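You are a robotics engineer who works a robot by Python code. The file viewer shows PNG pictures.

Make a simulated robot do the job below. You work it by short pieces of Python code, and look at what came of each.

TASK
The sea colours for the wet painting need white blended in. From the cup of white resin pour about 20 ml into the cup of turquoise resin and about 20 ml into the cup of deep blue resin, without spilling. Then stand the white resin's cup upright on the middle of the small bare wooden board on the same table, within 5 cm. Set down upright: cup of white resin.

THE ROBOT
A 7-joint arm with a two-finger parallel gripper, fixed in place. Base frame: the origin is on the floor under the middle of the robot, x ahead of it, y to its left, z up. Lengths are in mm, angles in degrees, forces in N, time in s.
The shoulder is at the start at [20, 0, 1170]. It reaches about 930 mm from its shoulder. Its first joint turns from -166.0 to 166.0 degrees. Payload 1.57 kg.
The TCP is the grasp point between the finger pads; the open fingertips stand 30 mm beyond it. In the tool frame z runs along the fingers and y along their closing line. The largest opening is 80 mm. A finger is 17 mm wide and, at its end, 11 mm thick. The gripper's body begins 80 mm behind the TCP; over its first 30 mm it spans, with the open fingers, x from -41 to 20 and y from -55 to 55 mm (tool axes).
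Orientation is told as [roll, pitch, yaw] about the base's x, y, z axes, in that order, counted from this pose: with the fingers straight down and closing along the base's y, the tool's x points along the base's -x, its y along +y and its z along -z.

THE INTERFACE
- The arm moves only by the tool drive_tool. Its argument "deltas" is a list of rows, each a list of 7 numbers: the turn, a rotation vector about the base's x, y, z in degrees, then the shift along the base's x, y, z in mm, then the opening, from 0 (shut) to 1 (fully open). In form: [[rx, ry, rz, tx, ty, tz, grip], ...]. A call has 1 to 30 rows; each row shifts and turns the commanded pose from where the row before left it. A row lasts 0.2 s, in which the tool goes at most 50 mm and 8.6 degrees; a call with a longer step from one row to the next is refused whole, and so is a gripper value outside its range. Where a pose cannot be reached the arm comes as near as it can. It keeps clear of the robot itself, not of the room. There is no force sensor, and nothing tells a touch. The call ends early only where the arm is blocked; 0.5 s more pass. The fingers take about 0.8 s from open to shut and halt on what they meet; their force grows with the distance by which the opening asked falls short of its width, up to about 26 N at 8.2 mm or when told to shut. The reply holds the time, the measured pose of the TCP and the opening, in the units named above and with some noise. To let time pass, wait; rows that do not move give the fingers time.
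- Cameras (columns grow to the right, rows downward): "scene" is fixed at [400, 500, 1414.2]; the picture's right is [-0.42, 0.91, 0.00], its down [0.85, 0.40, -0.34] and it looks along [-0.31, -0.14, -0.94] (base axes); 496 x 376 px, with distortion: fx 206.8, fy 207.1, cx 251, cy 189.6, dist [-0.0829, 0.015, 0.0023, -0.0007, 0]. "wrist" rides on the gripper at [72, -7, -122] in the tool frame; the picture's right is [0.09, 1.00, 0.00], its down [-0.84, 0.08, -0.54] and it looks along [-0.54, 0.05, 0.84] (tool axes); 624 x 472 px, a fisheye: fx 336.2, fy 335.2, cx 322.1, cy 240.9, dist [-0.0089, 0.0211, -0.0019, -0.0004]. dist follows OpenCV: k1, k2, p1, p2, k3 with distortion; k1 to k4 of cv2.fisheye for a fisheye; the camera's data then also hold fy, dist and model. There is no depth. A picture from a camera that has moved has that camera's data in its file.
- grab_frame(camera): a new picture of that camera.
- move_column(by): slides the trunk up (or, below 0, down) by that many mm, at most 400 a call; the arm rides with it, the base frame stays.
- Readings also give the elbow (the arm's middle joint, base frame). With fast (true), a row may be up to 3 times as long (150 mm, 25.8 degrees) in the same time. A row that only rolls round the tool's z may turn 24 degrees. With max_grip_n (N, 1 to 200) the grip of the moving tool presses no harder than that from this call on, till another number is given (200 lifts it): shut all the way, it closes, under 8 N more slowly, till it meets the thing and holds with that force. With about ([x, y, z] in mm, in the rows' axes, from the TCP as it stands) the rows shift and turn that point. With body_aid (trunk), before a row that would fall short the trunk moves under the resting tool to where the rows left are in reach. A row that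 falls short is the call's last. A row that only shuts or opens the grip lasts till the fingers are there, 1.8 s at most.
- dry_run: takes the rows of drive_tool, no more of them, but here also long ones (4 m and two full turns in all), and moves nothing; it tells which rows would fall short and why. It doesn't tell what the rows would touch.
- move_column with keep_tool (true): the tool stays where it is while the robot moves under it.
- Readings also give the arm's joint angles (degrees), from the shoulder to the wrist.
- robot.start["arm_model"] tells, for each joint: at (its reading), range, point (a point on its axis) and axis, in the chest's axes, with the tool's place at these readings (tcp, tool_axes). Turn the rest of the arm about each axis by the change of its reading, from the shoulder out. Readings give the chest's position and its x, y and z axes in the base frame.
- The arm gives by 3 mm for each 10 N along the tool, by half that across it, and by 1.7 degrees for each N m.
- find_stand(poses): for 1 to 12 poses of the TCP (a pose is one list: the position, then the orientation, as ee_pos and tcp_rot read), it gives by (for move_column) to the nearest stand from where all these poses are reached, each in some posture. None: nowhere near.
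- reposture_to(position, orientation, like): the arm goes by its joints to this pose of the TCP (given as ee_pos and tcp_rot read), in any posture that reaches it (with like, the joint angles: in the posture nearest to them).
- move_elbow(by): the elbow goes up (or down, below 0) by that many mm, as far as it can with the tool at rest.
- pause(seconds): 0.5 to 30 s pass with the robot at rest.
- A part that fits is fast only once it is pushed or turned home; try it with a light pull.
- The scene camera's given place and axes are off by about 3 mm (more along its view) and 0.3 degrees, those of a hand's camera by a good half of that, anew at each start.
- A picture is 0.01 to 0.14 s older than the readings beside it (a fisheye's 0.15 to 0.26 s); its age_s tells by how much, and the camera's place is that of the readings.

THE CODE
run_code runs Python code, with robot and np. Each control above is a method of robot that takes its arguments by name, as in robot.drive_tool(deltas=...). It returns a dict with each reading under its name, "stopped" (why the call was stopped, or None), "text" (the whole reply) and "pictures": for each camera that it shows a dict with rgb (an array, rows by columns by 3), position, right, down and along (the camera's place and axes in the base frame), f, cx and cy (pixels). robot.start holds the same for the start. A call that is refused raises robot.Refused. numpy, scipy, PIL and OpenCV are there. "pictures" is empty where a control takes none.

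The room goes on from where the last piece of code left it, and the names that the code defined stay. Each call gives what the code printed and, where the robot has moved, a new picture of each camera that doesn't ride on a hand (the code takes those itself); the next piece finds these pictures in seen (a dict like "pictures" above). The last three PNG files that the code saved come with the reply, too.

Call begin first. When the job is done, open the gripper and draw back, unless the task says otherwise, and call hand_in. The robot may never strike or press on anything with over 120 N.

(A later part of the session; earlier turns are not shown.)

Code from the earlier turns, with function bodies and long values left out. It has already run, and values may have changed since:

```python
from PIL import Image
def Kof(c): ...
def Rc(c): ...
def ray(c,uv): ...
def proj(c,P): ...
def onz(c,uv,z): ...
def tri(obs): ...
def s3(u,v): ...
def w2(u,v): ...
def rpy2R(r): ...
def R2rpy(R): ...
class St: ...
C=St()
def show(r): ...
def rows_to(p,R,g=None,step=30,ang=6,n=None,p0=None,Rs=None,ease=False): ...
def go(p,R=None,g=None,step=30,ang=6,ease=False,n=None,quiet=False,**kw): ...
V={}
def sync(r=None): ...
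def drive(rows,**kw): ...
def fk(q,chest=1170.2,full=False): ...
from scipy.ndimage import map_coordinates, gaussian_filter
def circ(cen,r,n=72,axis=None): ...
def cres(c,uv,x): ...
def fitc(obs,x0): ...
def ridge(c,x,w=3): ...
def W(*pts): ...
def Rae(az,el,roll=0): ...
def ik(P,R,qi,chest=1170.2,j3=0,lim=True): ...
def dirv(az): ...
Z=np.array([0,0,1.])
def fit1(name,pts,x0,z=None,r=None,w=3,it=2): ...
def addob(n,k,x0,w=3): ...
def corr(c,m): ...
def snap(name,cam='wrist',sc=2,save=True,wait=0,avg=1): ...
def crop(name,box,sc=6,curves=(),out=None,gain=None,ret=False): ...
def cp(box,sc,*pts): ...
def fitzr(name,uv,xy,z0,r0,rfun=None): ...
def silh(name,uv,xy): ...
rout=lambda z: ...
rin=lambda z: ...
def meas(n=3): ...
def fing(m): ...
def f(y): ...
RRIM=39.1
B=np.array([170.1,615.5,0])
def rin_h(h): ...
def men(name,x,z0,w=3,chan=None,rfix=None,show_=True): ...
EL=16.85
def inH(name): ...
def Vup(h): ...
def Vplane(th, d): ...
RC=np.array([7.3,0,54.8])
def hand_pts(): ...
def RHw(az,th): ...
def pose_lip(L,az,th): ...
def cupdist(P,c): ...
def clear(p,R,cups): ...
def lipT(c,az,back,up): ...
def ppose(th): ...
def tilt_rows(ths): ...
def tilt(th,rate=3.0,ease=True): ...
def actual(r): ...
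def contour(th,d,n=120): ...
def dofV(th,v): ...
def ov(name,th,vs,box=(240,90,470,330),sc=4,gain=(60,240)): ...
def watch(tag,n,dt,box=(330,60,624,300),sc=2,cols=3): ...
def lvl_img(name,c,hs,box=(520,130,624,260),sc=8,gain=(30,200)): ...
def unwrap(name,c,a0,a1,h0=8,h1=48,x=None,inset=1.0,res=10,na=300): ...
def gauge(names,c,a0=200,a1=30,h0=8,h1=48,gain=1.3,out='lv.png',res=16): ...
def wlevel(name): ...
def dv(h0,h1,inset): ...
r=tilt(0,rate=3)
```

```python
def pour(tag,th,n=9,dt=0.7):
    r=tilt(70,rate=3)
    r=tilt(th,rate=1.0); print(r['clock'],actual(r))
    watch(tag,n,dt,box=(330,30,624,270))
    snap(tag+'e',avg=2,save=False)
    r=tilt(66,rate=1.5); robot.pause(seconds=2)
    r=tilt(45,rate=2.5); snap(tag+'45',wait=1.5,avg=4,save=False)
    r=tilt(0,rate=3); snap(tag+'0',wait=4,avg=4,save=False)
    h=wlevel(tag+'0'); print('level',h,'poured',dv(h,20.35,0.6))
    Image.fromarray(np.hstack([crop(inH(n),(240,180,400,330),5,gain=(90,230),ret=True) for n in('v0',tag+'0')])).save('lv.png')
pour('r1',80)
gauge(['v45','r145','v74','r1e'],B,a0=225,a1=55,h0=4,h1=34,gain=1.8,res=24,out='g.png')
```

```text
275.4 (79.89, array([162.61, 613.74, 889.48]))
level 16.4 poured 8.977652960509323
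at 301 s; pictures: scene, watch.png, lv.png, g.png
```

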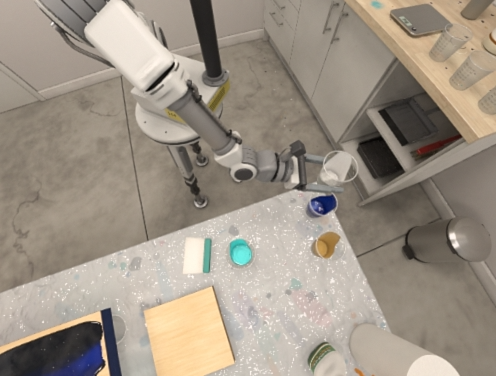

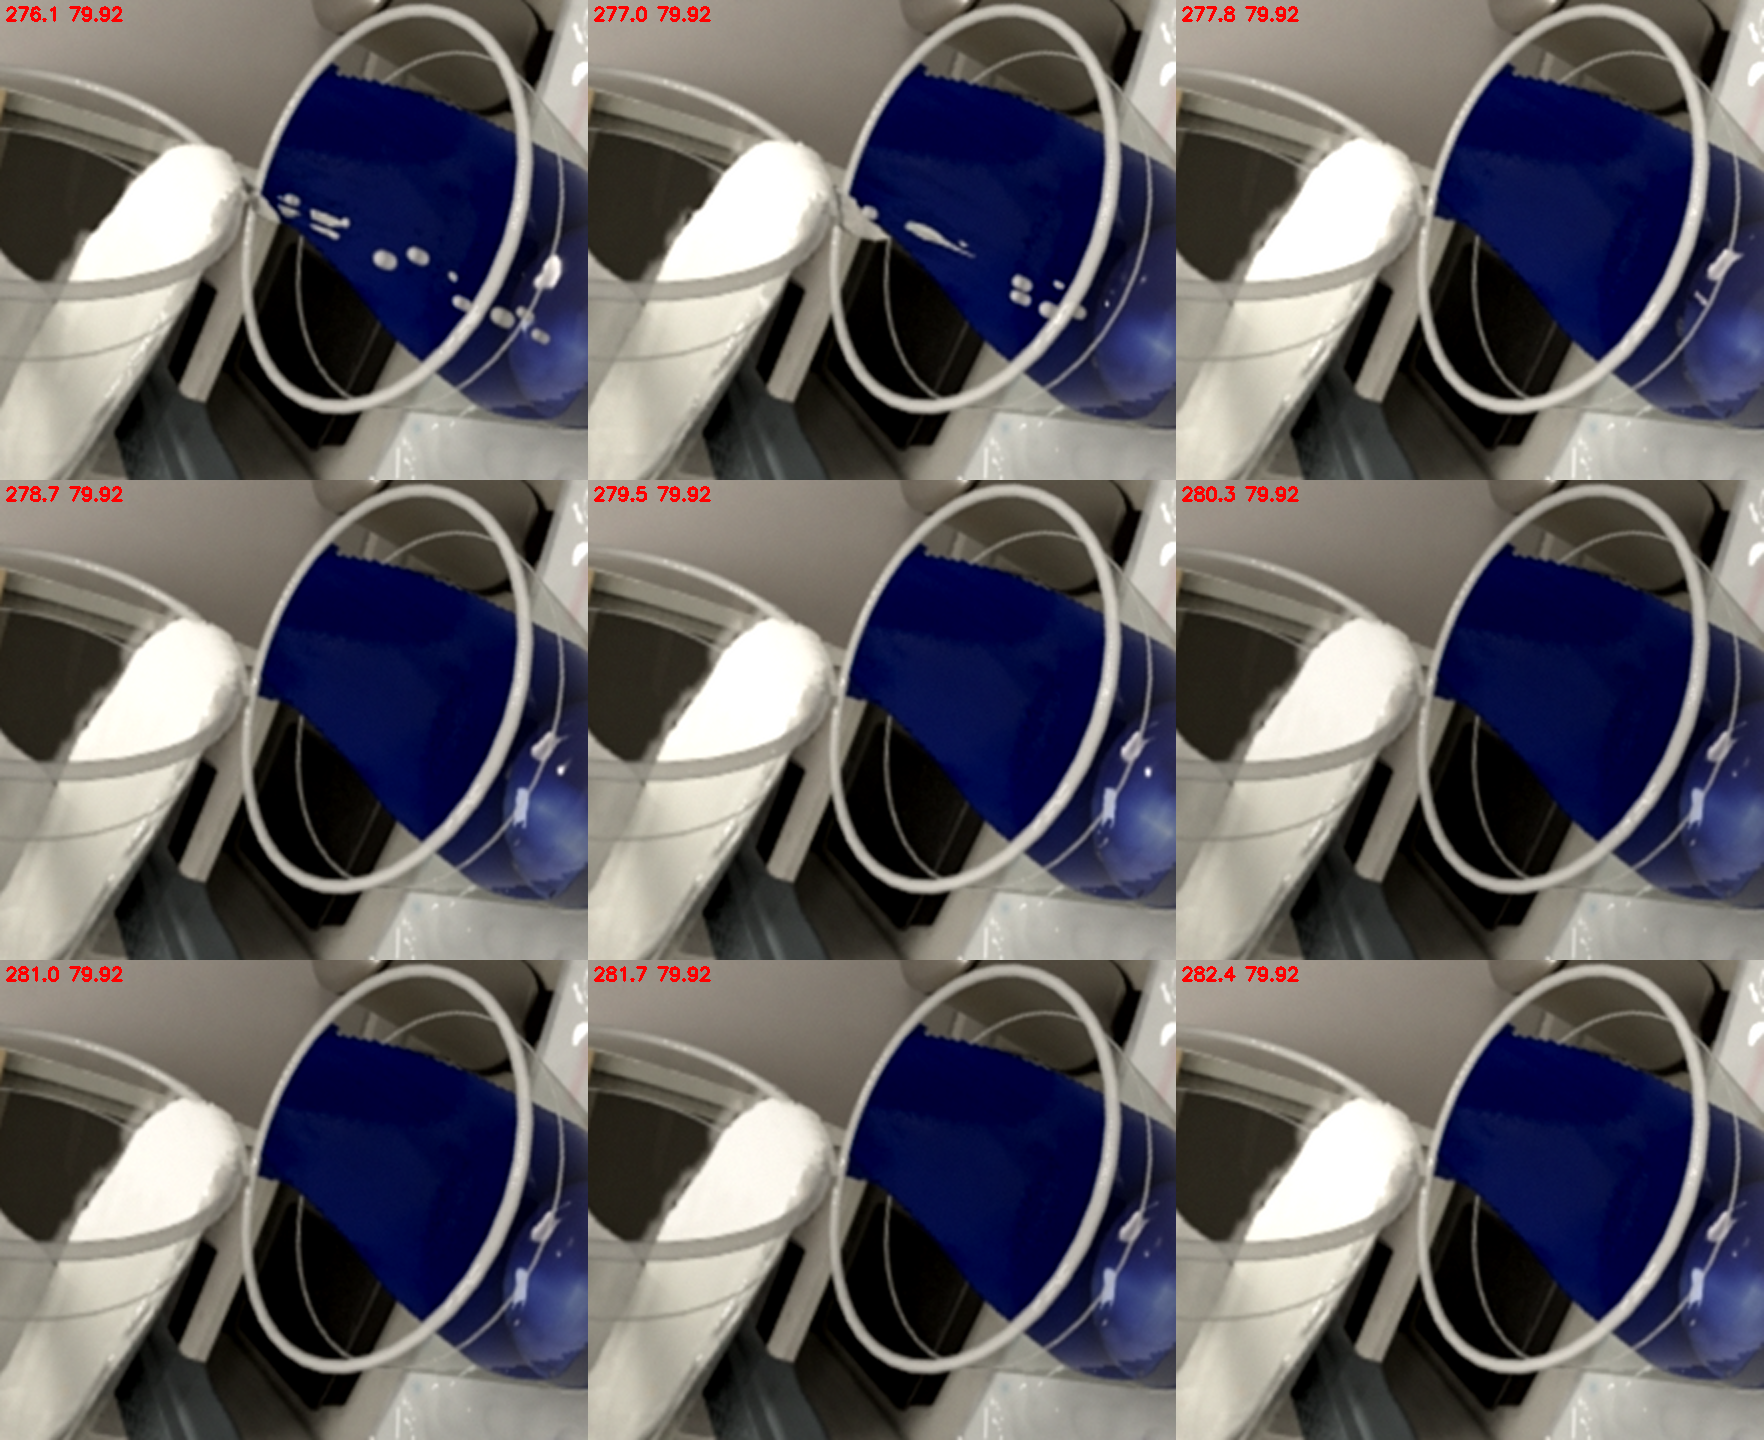

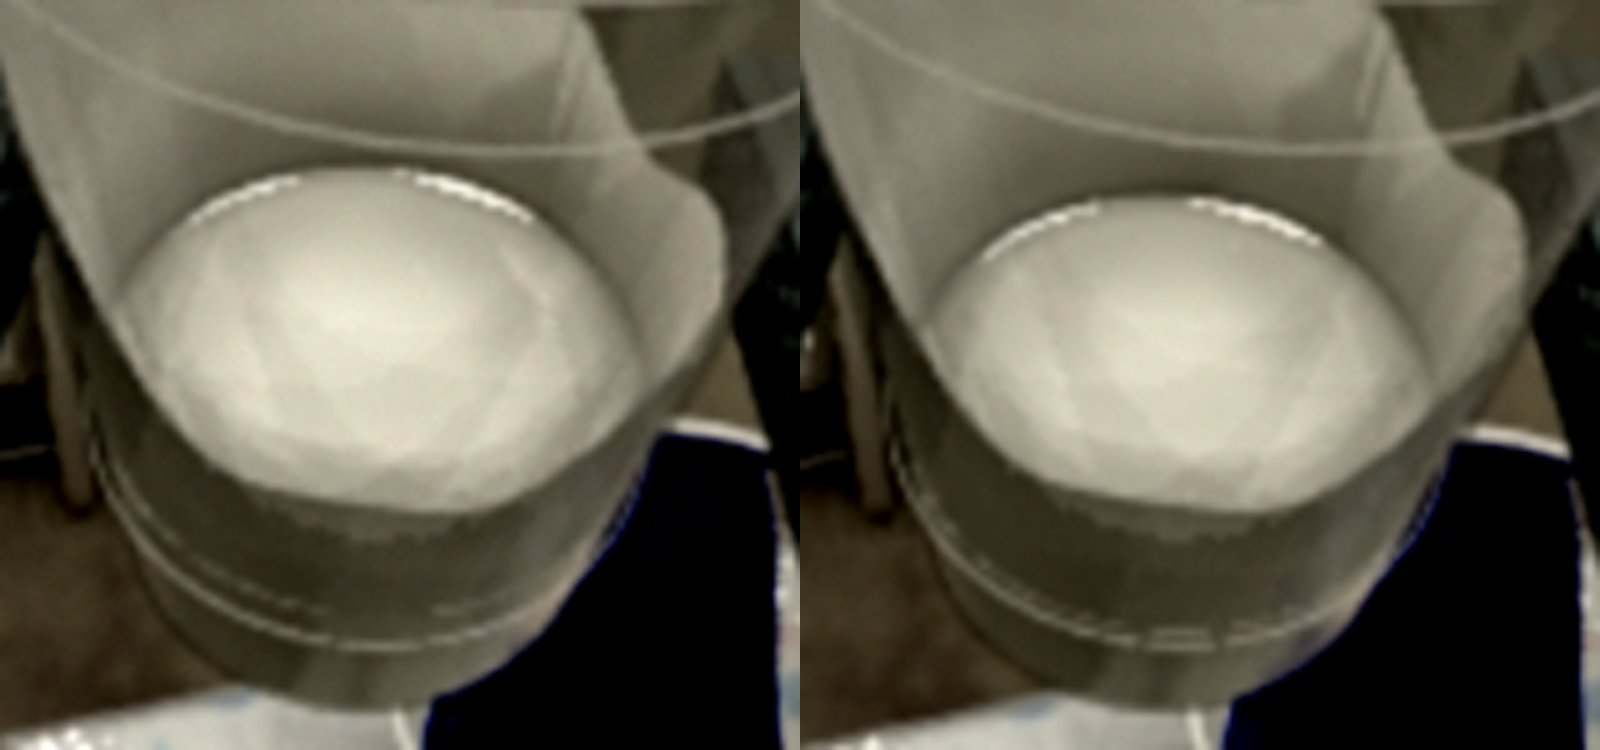

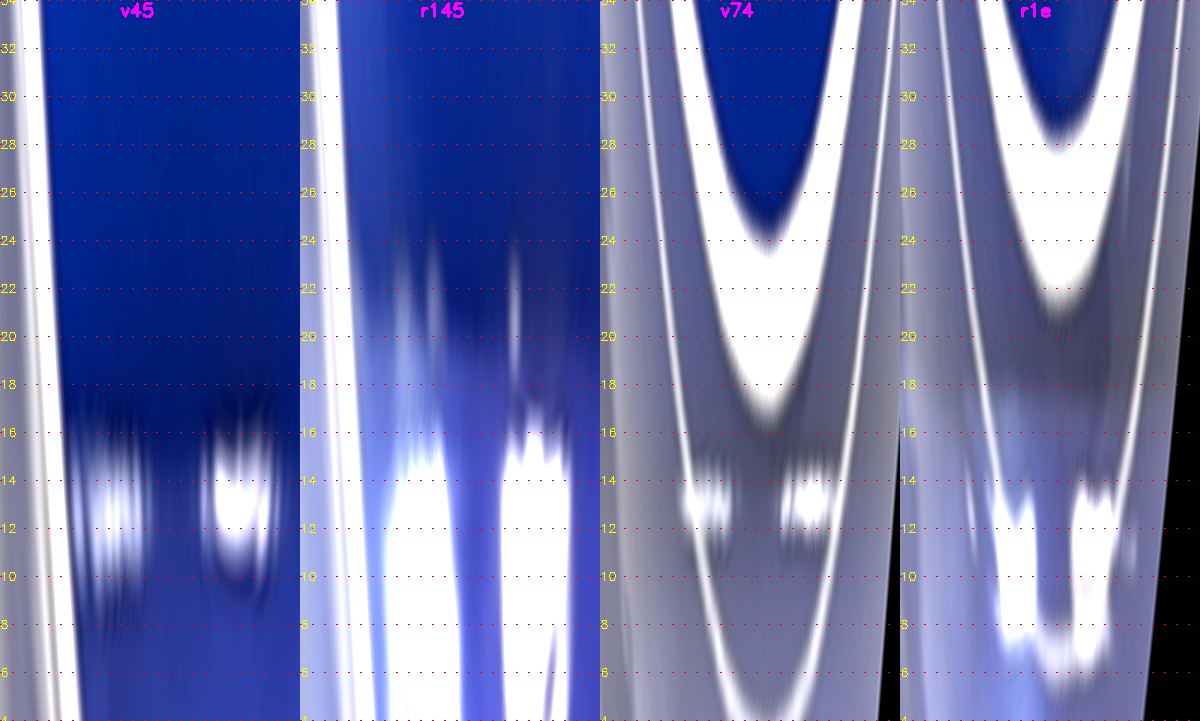

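```python
pour('r2',83)
gauge(['v45','r145','r245','v74','r1e','r2e'],B,a0=225,a1=55,h0=4,h1=34,gain=1.5,res=24,out='g.png')
```

```text
312.6 (82.82, array([162.46, 614.02, 889.13]))
level 12.85 poured 16.767360159290075
at 342 s; pictures: scene, watch.png, lv.png, g.png
```

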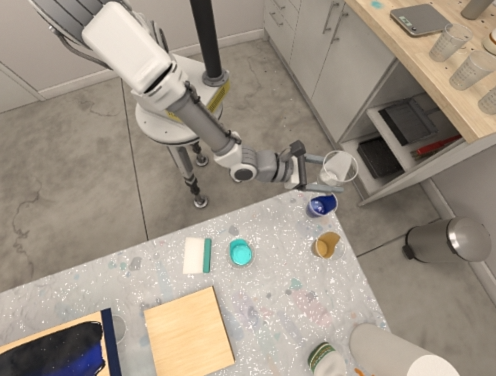

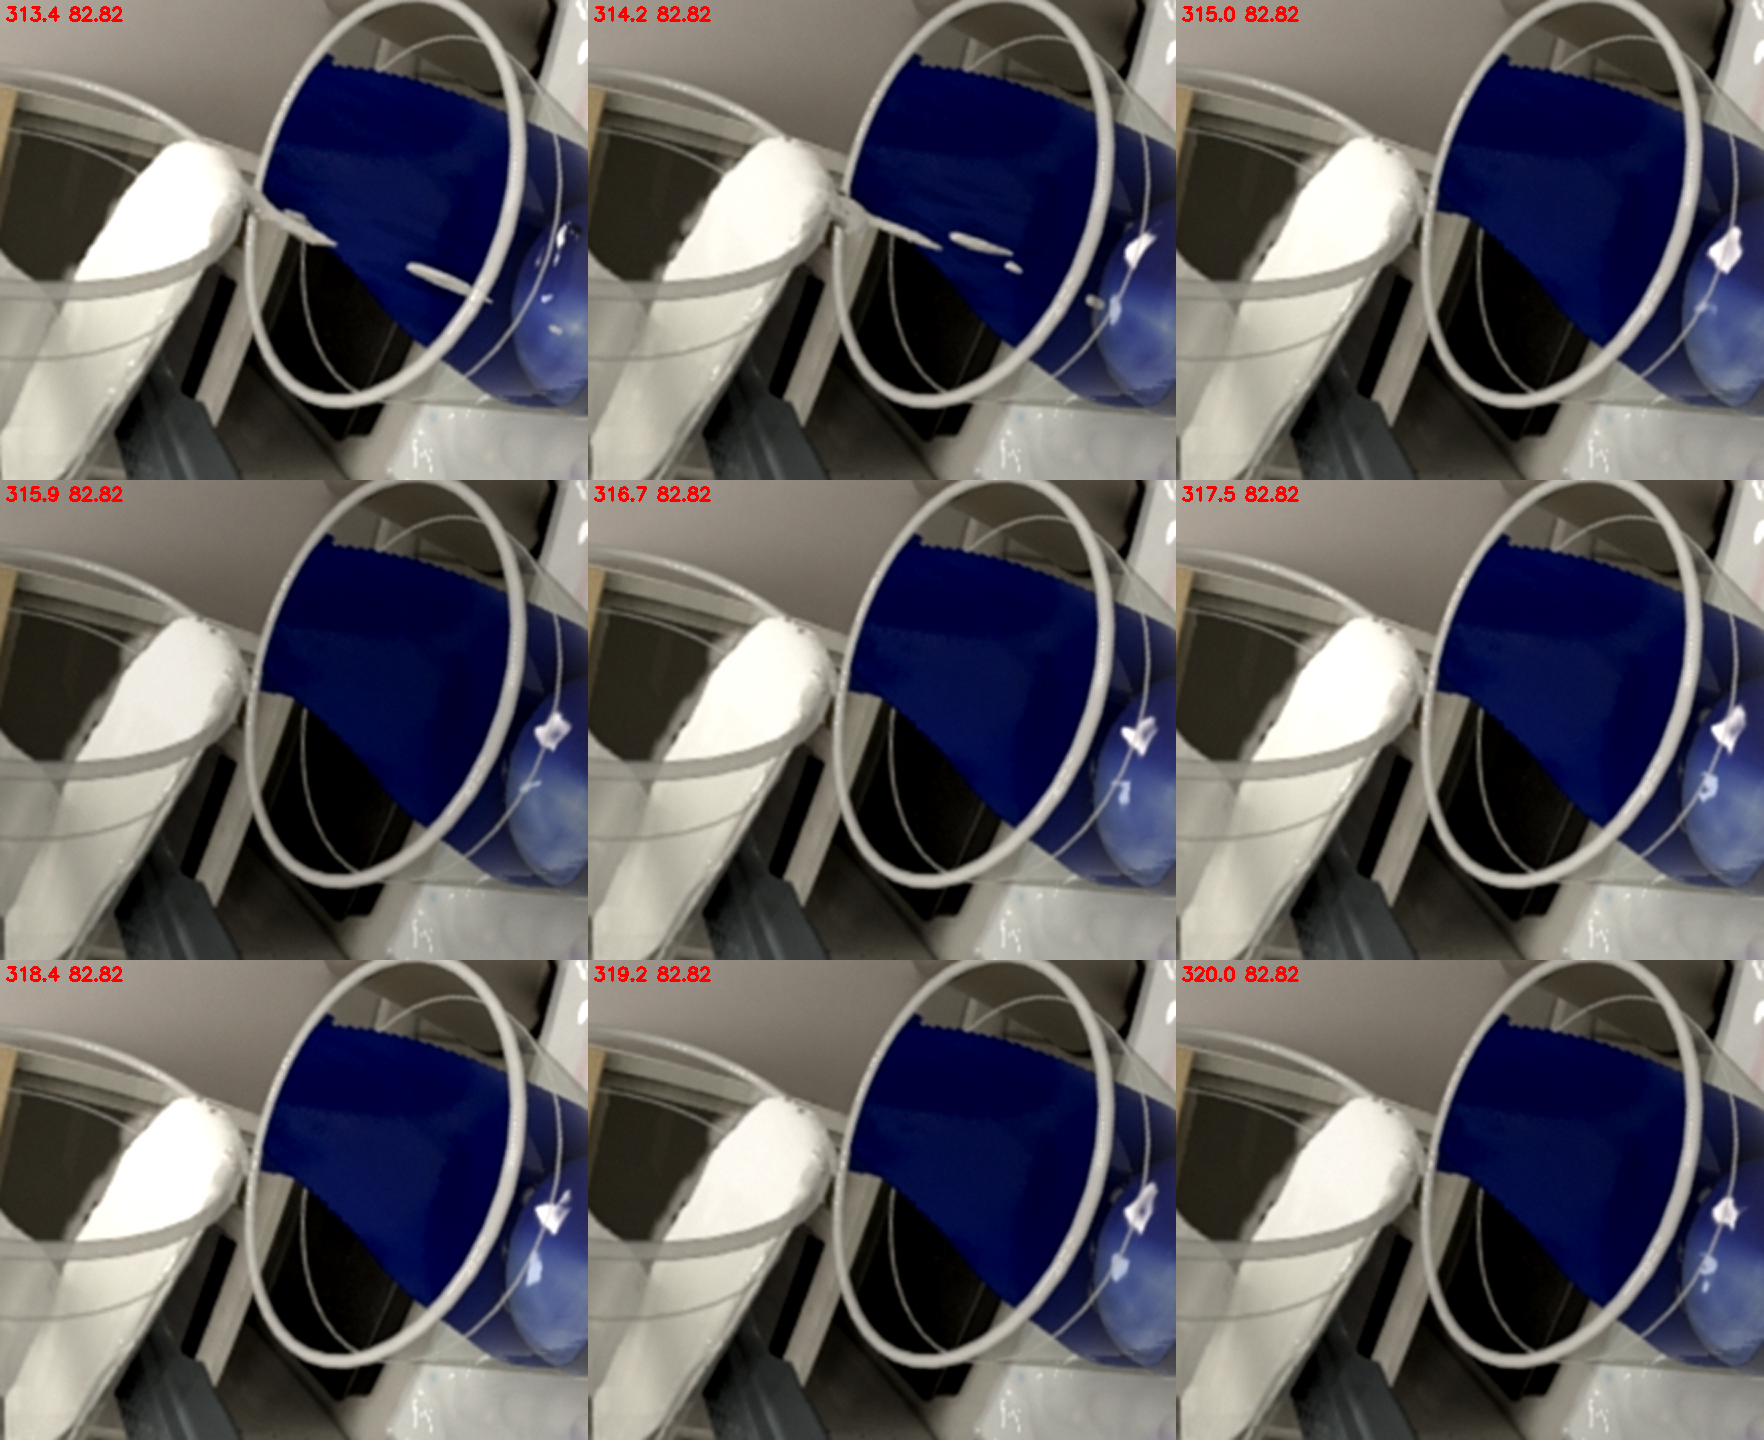

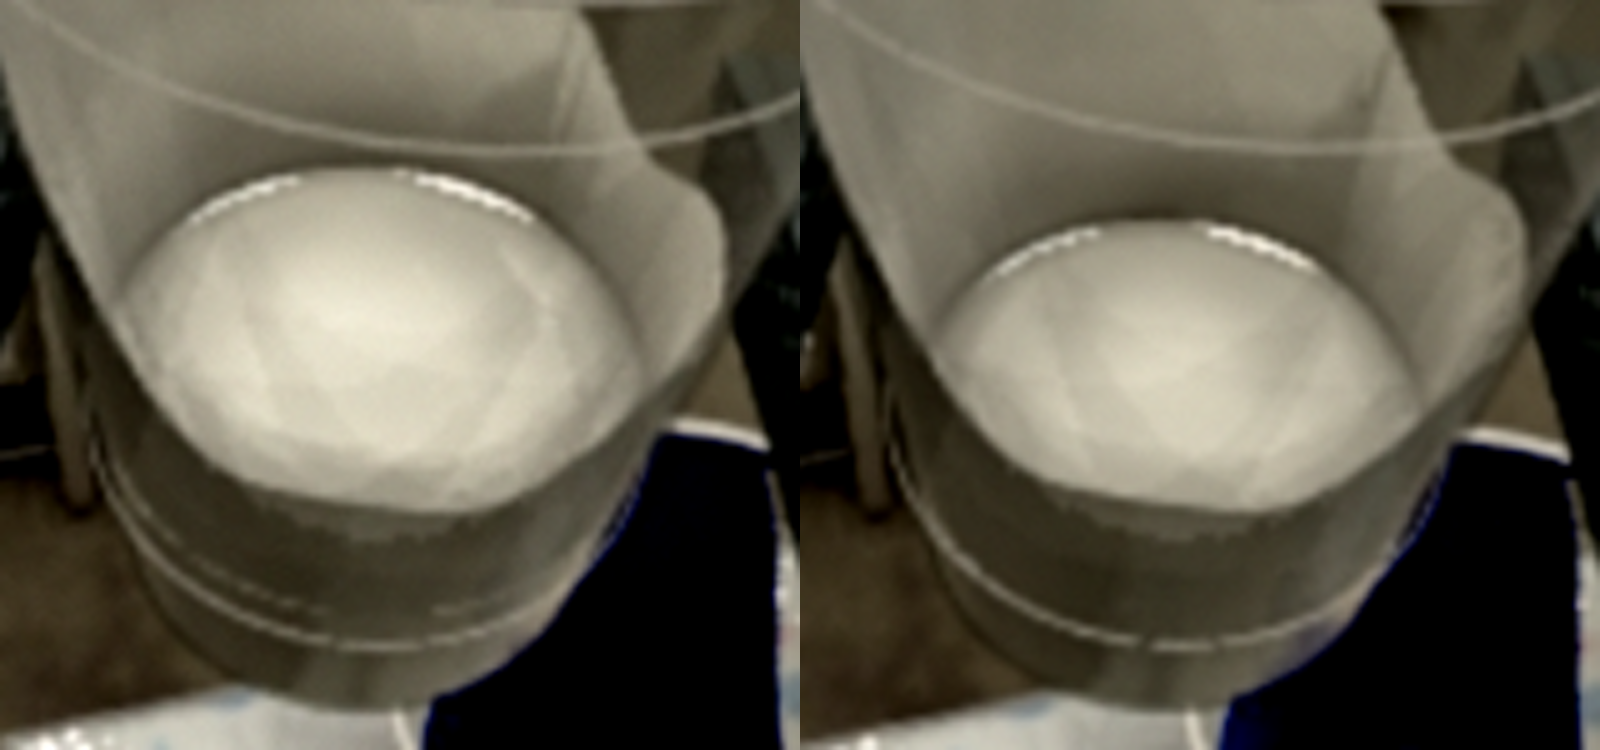

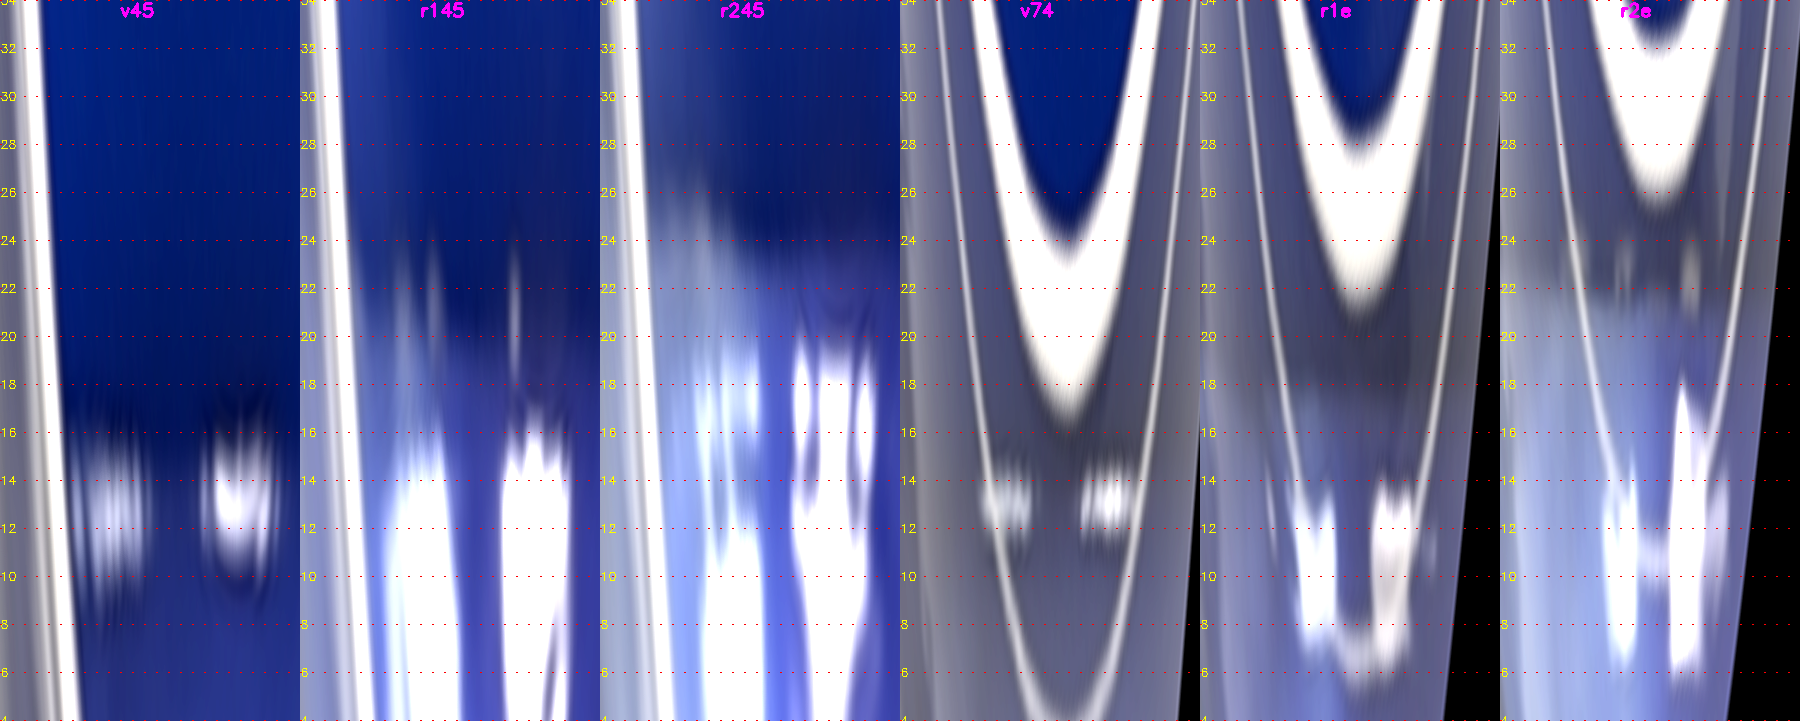

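```python
pour('r3',84.0,n=9)
gauge(['v45','r245','r345','v74','r2e','r3e'],B,a0=225,a1=55,h0=4,h1=34,gain=1.4,res=24,out='g.png')
```

```text
353.5 (83.93, array([163.68, 614.02, 888.16]))
level 11.8 poured 19.02145413383315
at 379 s; pictures: scene, watch.png, lv.png, g.png
```

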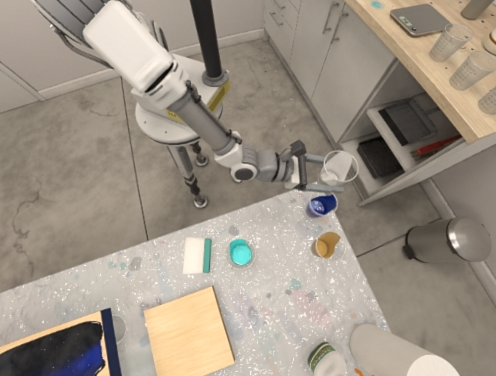

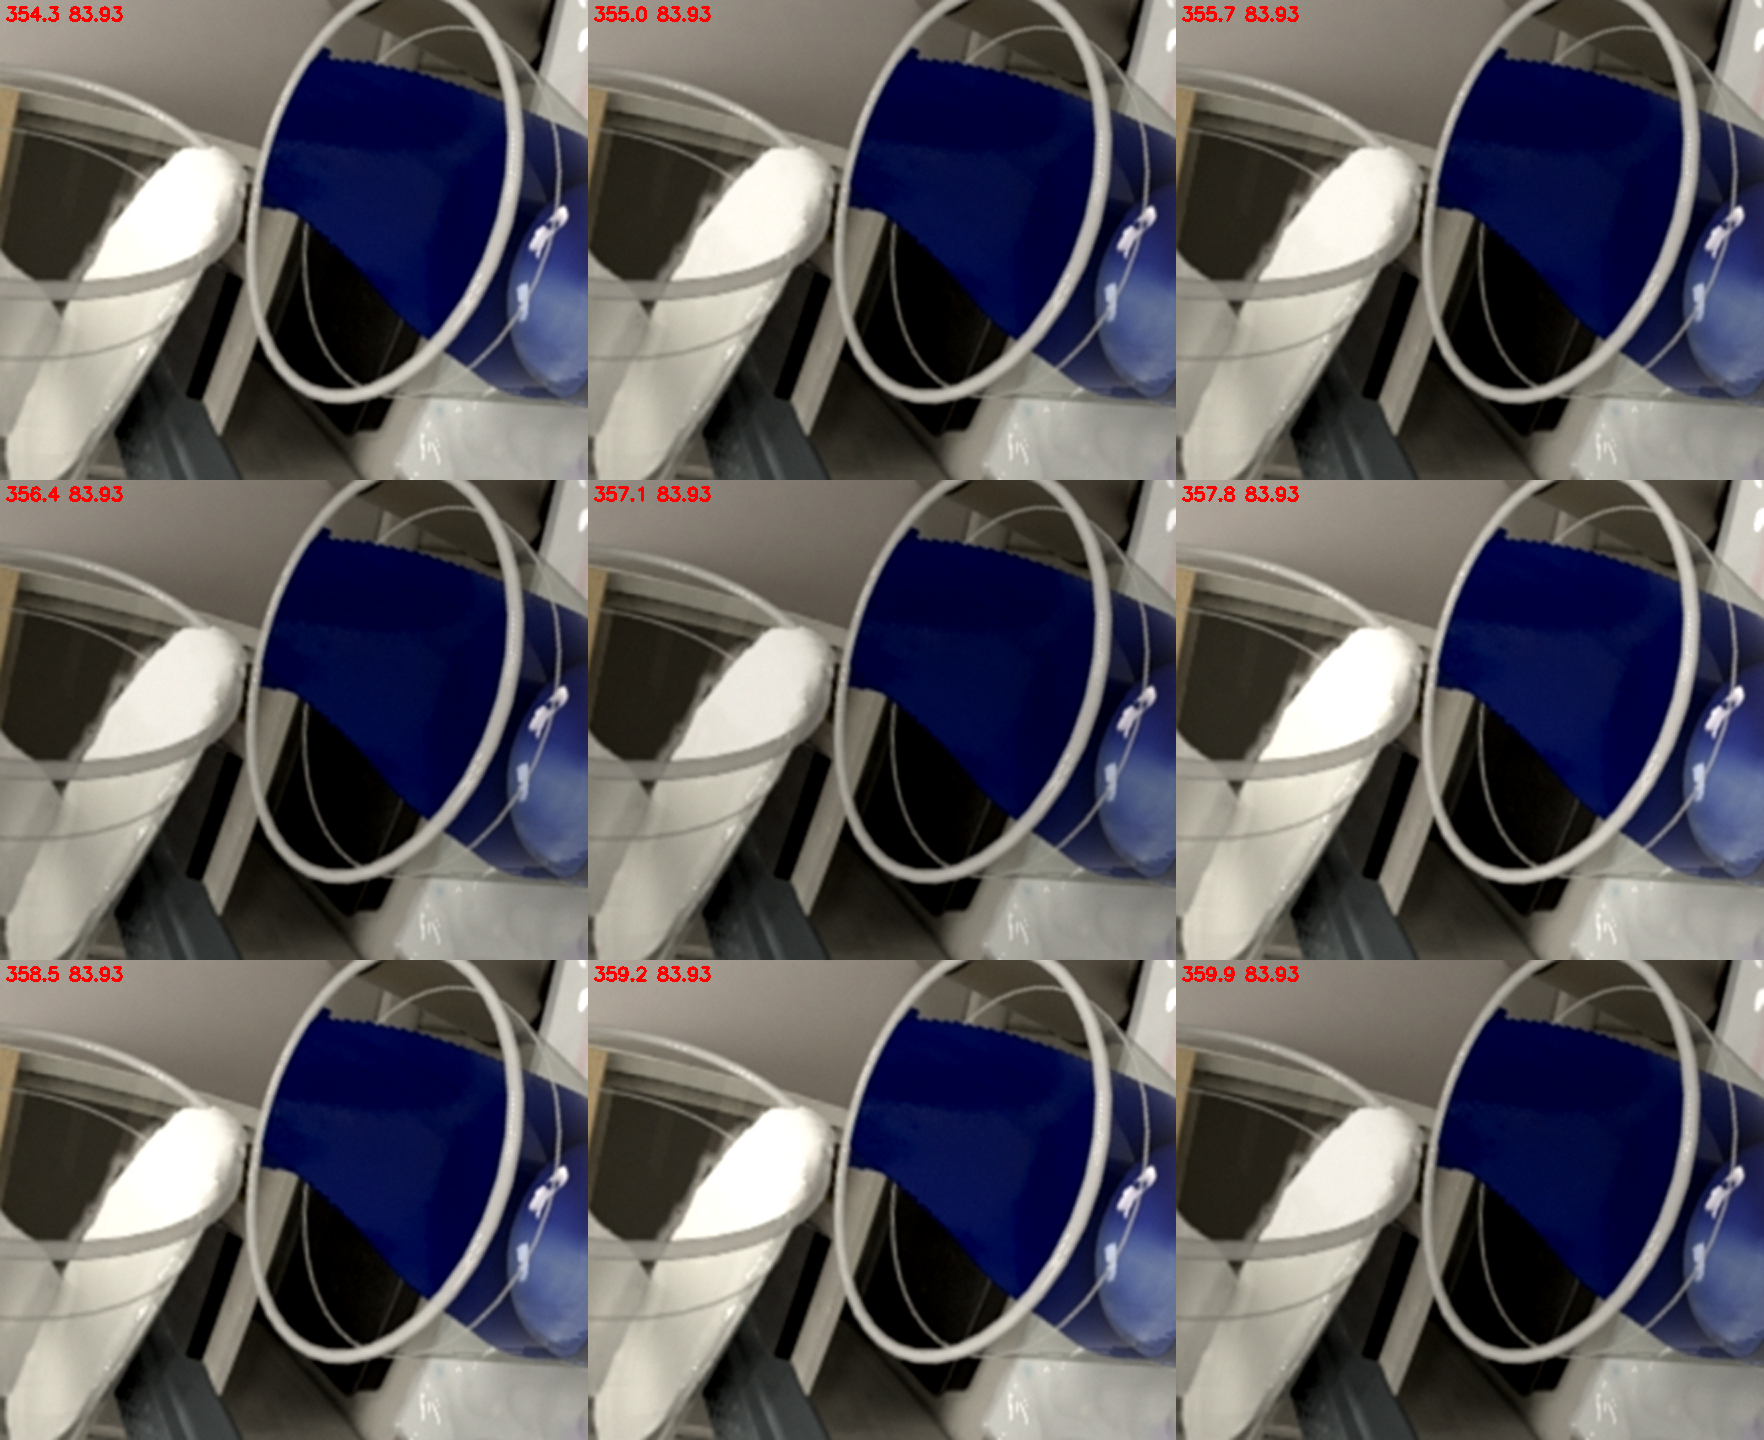

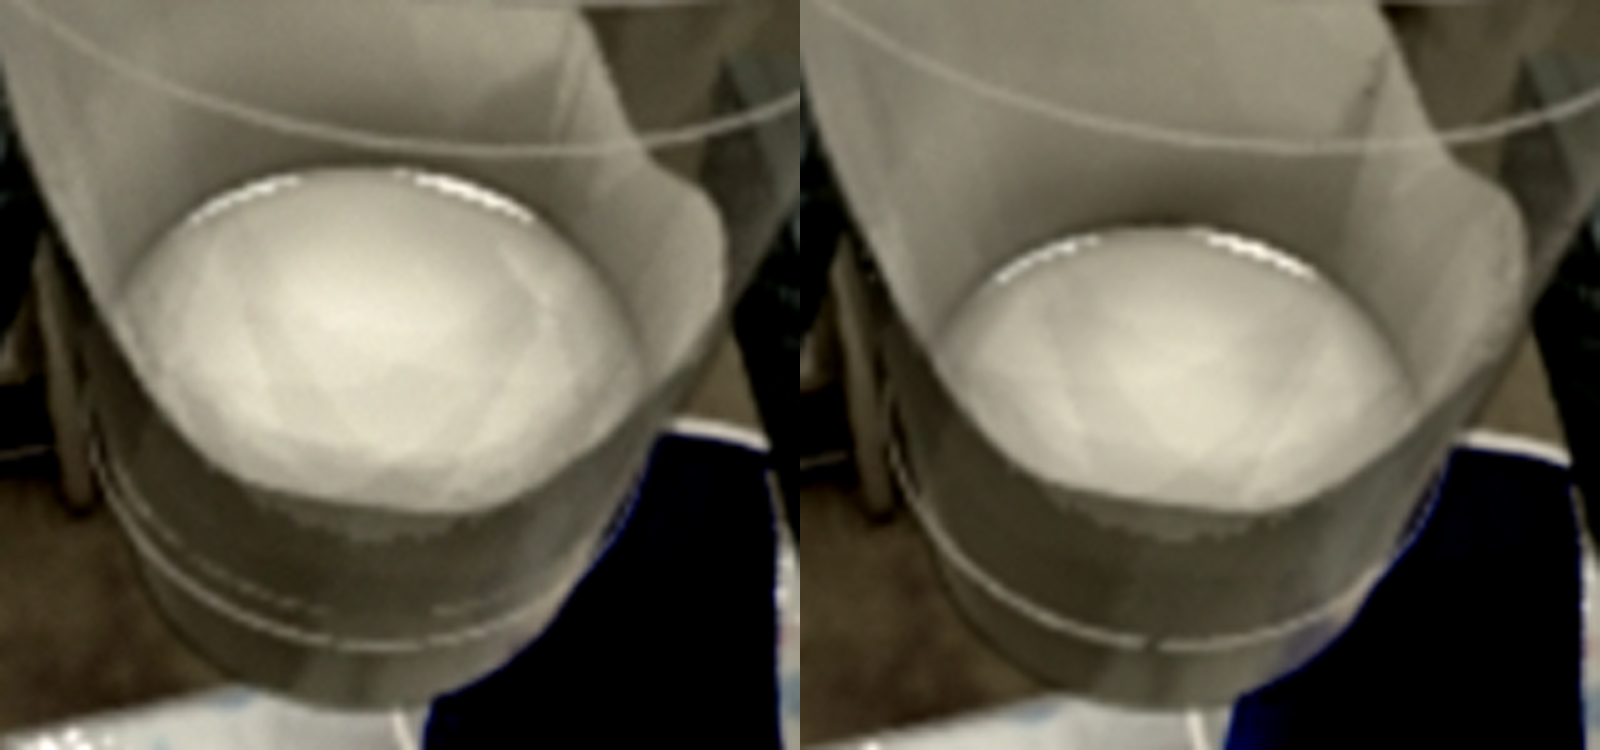

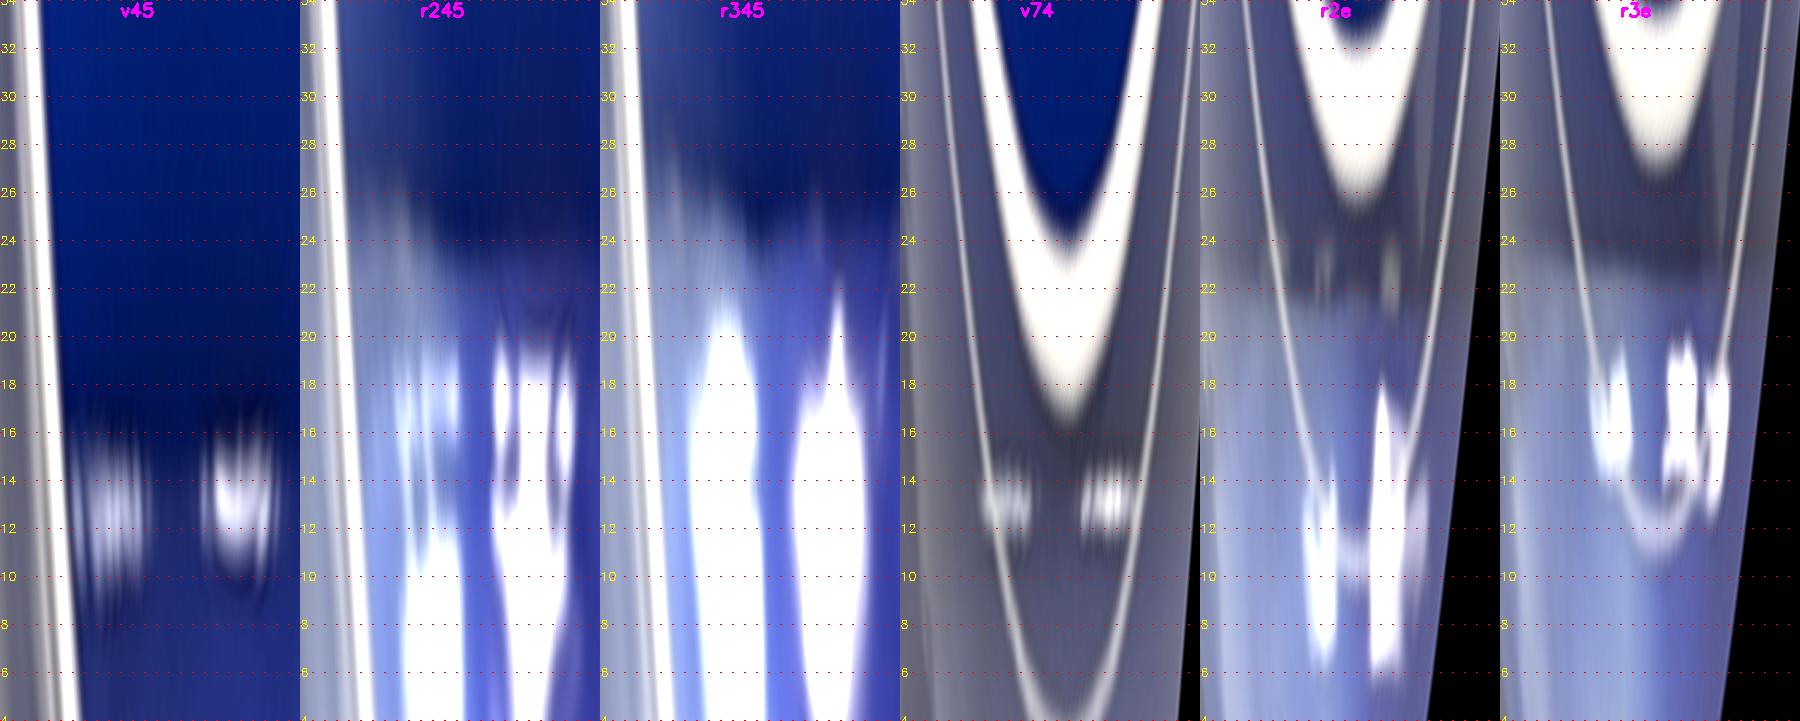

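```python
print(tri([(V['g1'],w2(950,416)),(V['g2'],w2(1045,585)),(V['g4'],w2(995,638)),(V['t0'],w2(1099,548)),(V['refT0'],w2(1078,414)),(V['board1'],w2(567,253))]))
BC=np.array([648,425,0.])
go(C.p+20*Z,step=10,ease=True)
Rb=Rae(60,EL); Mb=RHw(60,0)
pb=BC-Mb@np.array([RC[0],0,0])
rows=rows_to(pb+C.p[2]*Z,Rb,step=28,ease=True); print(len(rows), robot.dry_run(deltas=[[float(x) for x in a] for a in rows_to(pb+C.p[2]*Z,Rb,n=10)])['text'])
r=drive(rows); show(r)
go(pb+860*Z,step=15,ease=True)
snap('y1',wait=1,avg=3)
```

```text
(array([650.42, 567.12, 781.12]), [1.9, 3.0, 0.3, 0.7, 0.6, 0.1])
{'clock': 380.1, 'ee_pos': [130.4, 592.1, 967.6], 'tcp_rot': [-0.7, 73.1, -65.8], 'finger_gap': 62.4, 'joint angles': [-39.6, 42.0, 29.2, 112.7, 112.0, 42.3, 18.8], 'elbow': [215.1, 182.2, 1295.3], 'stopped': None}
30 every row is in reach
{'clock': 386.6, 'ee_pos': [644.2, 417.9, 966.5], 'tcp_rot': [-0.4, 73.2, -120.4], 'finger_gap': 62.4, 'joint angles': [-15.1, 52.1, 13.9, 83.8, 118.2, 34.8, 33.1], 'elbow': [312.7, 86.5, 1243.0], 'stopped': None}
{'clock': 389.1, 'ee_pos': [645.4, 419.4, 857.2], 'tcp_rot': [-0.5, 73.3, -120.5], 'finger_gap': 62.4, 'joint angles': [-16.9, 64.7, 11.4, 79.9, 125.5, 40.9, 22.6], 'elbow': [343.3, 104.1, 1171.2], 'stopped': None}
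at 390 s; pictures: scene, y1.png
```

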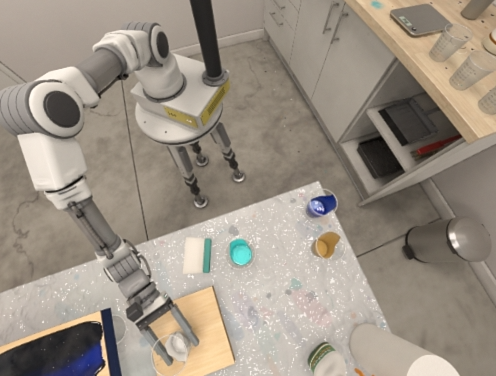

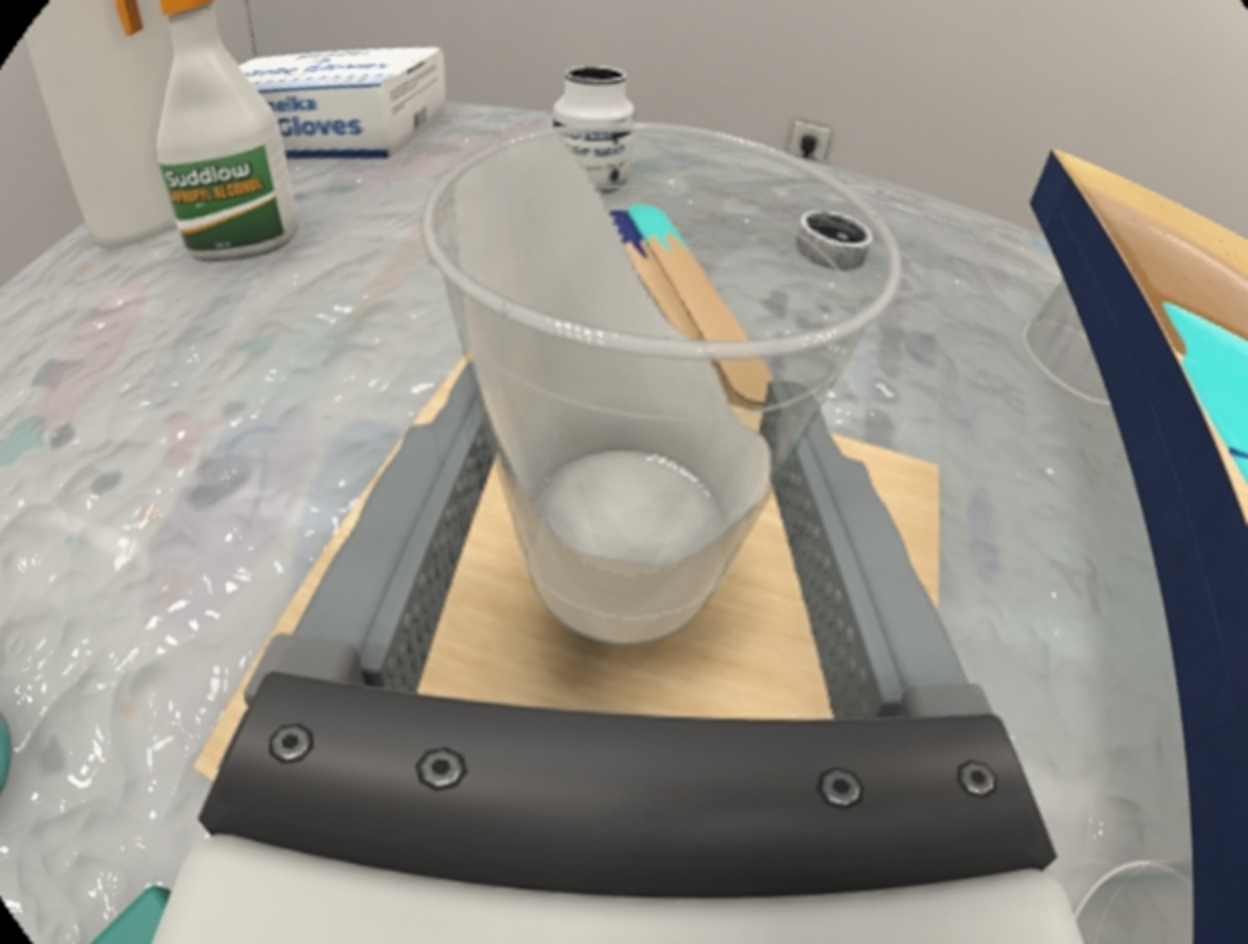

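```python
def rimshift(name):
    c=V[name]; g=gaussian_filter(c['rgb'].astype(float).mean(2),0.7); g0=gaussian_filter(V['y1']['rgb'].astype(float).mean(2),0.7)
    ys,xs=np.mgrid[155:185,255:330]; ds=np.arange(-4,4.01,0.1)
    hp=lambda a:a-gaussian_filter(a,4)
    G_,G0=hp(g),hp(g0)
    sc=[np.corrcoef(map_coordinates(G_,[ys+d,xs],order=3).ravel(),G0[ys,xs].ravel())[0,1] for d in ds]
    return round(float(ds[np.argmax(sc)]),2)
print(onz(V['y1'],w2(939,466),781.3),onz(V['y1'],w2(195,768),781.3))
r=go(C.p-25*Z,step=6,ease=True,quiet=True)
for i in range(9):
    r=robot.pause(seconds=0.6); snap('y2',save=False,avg=2); d=rimshift('y2'); print(r['ee_pos'],round(C.p[2],1),d,r['finger_gap'])
    if d<-0.6 or r['ee_pos'][2]<825: break
    go(C.p-1.2*Z,n=2,quiet=True)
snap('y2',avg=2)
```

```text
[794.8  425.34 781.3 ] [507.39 425.43 781.3 ]
[643.5, 419.5, 832.8] 835.0 0.0 62.4
[644.1, 418.6, 830.7] 833.8 0.0 62.4
[644.3, 418.6, 831.3] 832.6 0.0 62.4
[644.2, 418.6, 829.6] 831.4 -0.1 62.4
[644.1, 418.6, 829.4] 830.2 -0.3 62.4
[644.1, 418.6, 829.1] 829.0 -1.4 62.3
at 398 s; pictures: scene, y2.png
```

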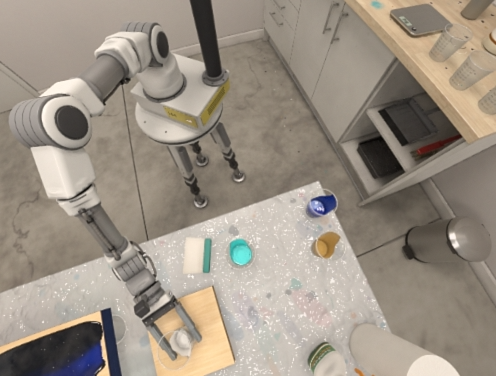

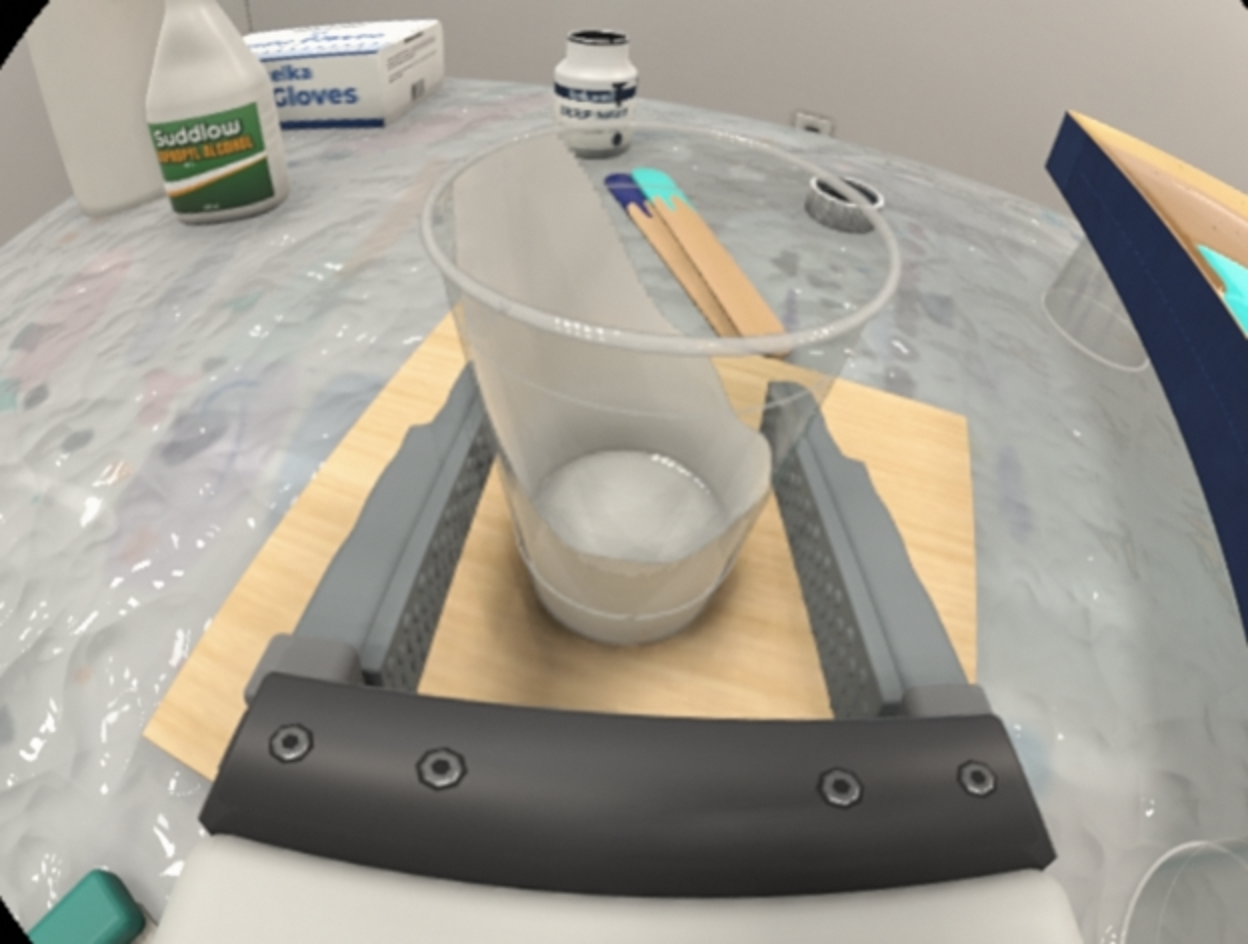

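```python
r=drive([[0,0,0,0,0,0,g] for g in (0.82,0.82,0.88,0.94,1.0,1.0)]); show(r)
snap('y3',wait=1,avg=2,save=False); print(fit1('y3',None,[648,425,883,39.1],r=RRIM,w=6))
go(C.p-90*dirv(60)+4*Z,step=12,ease=True)
go(C.p+90*Z,step=20,ease=True)
snap('y4',wait=1,avg=3); xf=fit1('y4',None,[648,425,883,39.1],r=RRIM,w=6); print(xf)
```

```text
{'clock': 399.8, 'ee_pos': [644.2, 419.3, 825.3], 'tcp_rot': [-0.8, 73.2, -120.9], 'finger_gap': 80.3, 'joint angles': [-17.0, 68.7, 11.3, 77.7, 126.4, 42.1, 20.7], 'elbow': [351.9, 108.7, 1147.3], 'stopped': None}
(array([647.25, 424.37, 886.21,  39.1 ]), 90, 0.45096729524148205)
{'clock': 403.5, 'ee_pos': [600.0, 340.6, 830.6], 'tcp_rot': [-1.0, 73.3, -120.8], 'finger_gap': 80.3, 'joint angles': [-11.5, 61.4, 8.6, 95.9, 127.6, 52.4, 13.9], 'elbow': [345.5, 72.3, 1192.3], 'stopped': None}
{'clock': 405.3, 'ee_pos': [599.9, 339.5, 921.4], 'tcp_rot': [-1.0, 73.2, -120.8], 'finger_gap': 80.3, 'joint angles': [-10.3, 49.4, 10.3, 100.5, 124.0, 47.4, 21.2], 'elbow': [310.0, 56.8, 1259.1], 'stopped': None}
(array([646.15, 426.19, 884.63,  39.1 ]), 79, 0.20057359268950453)
at 406 s; pictures: scene, y4.png
```

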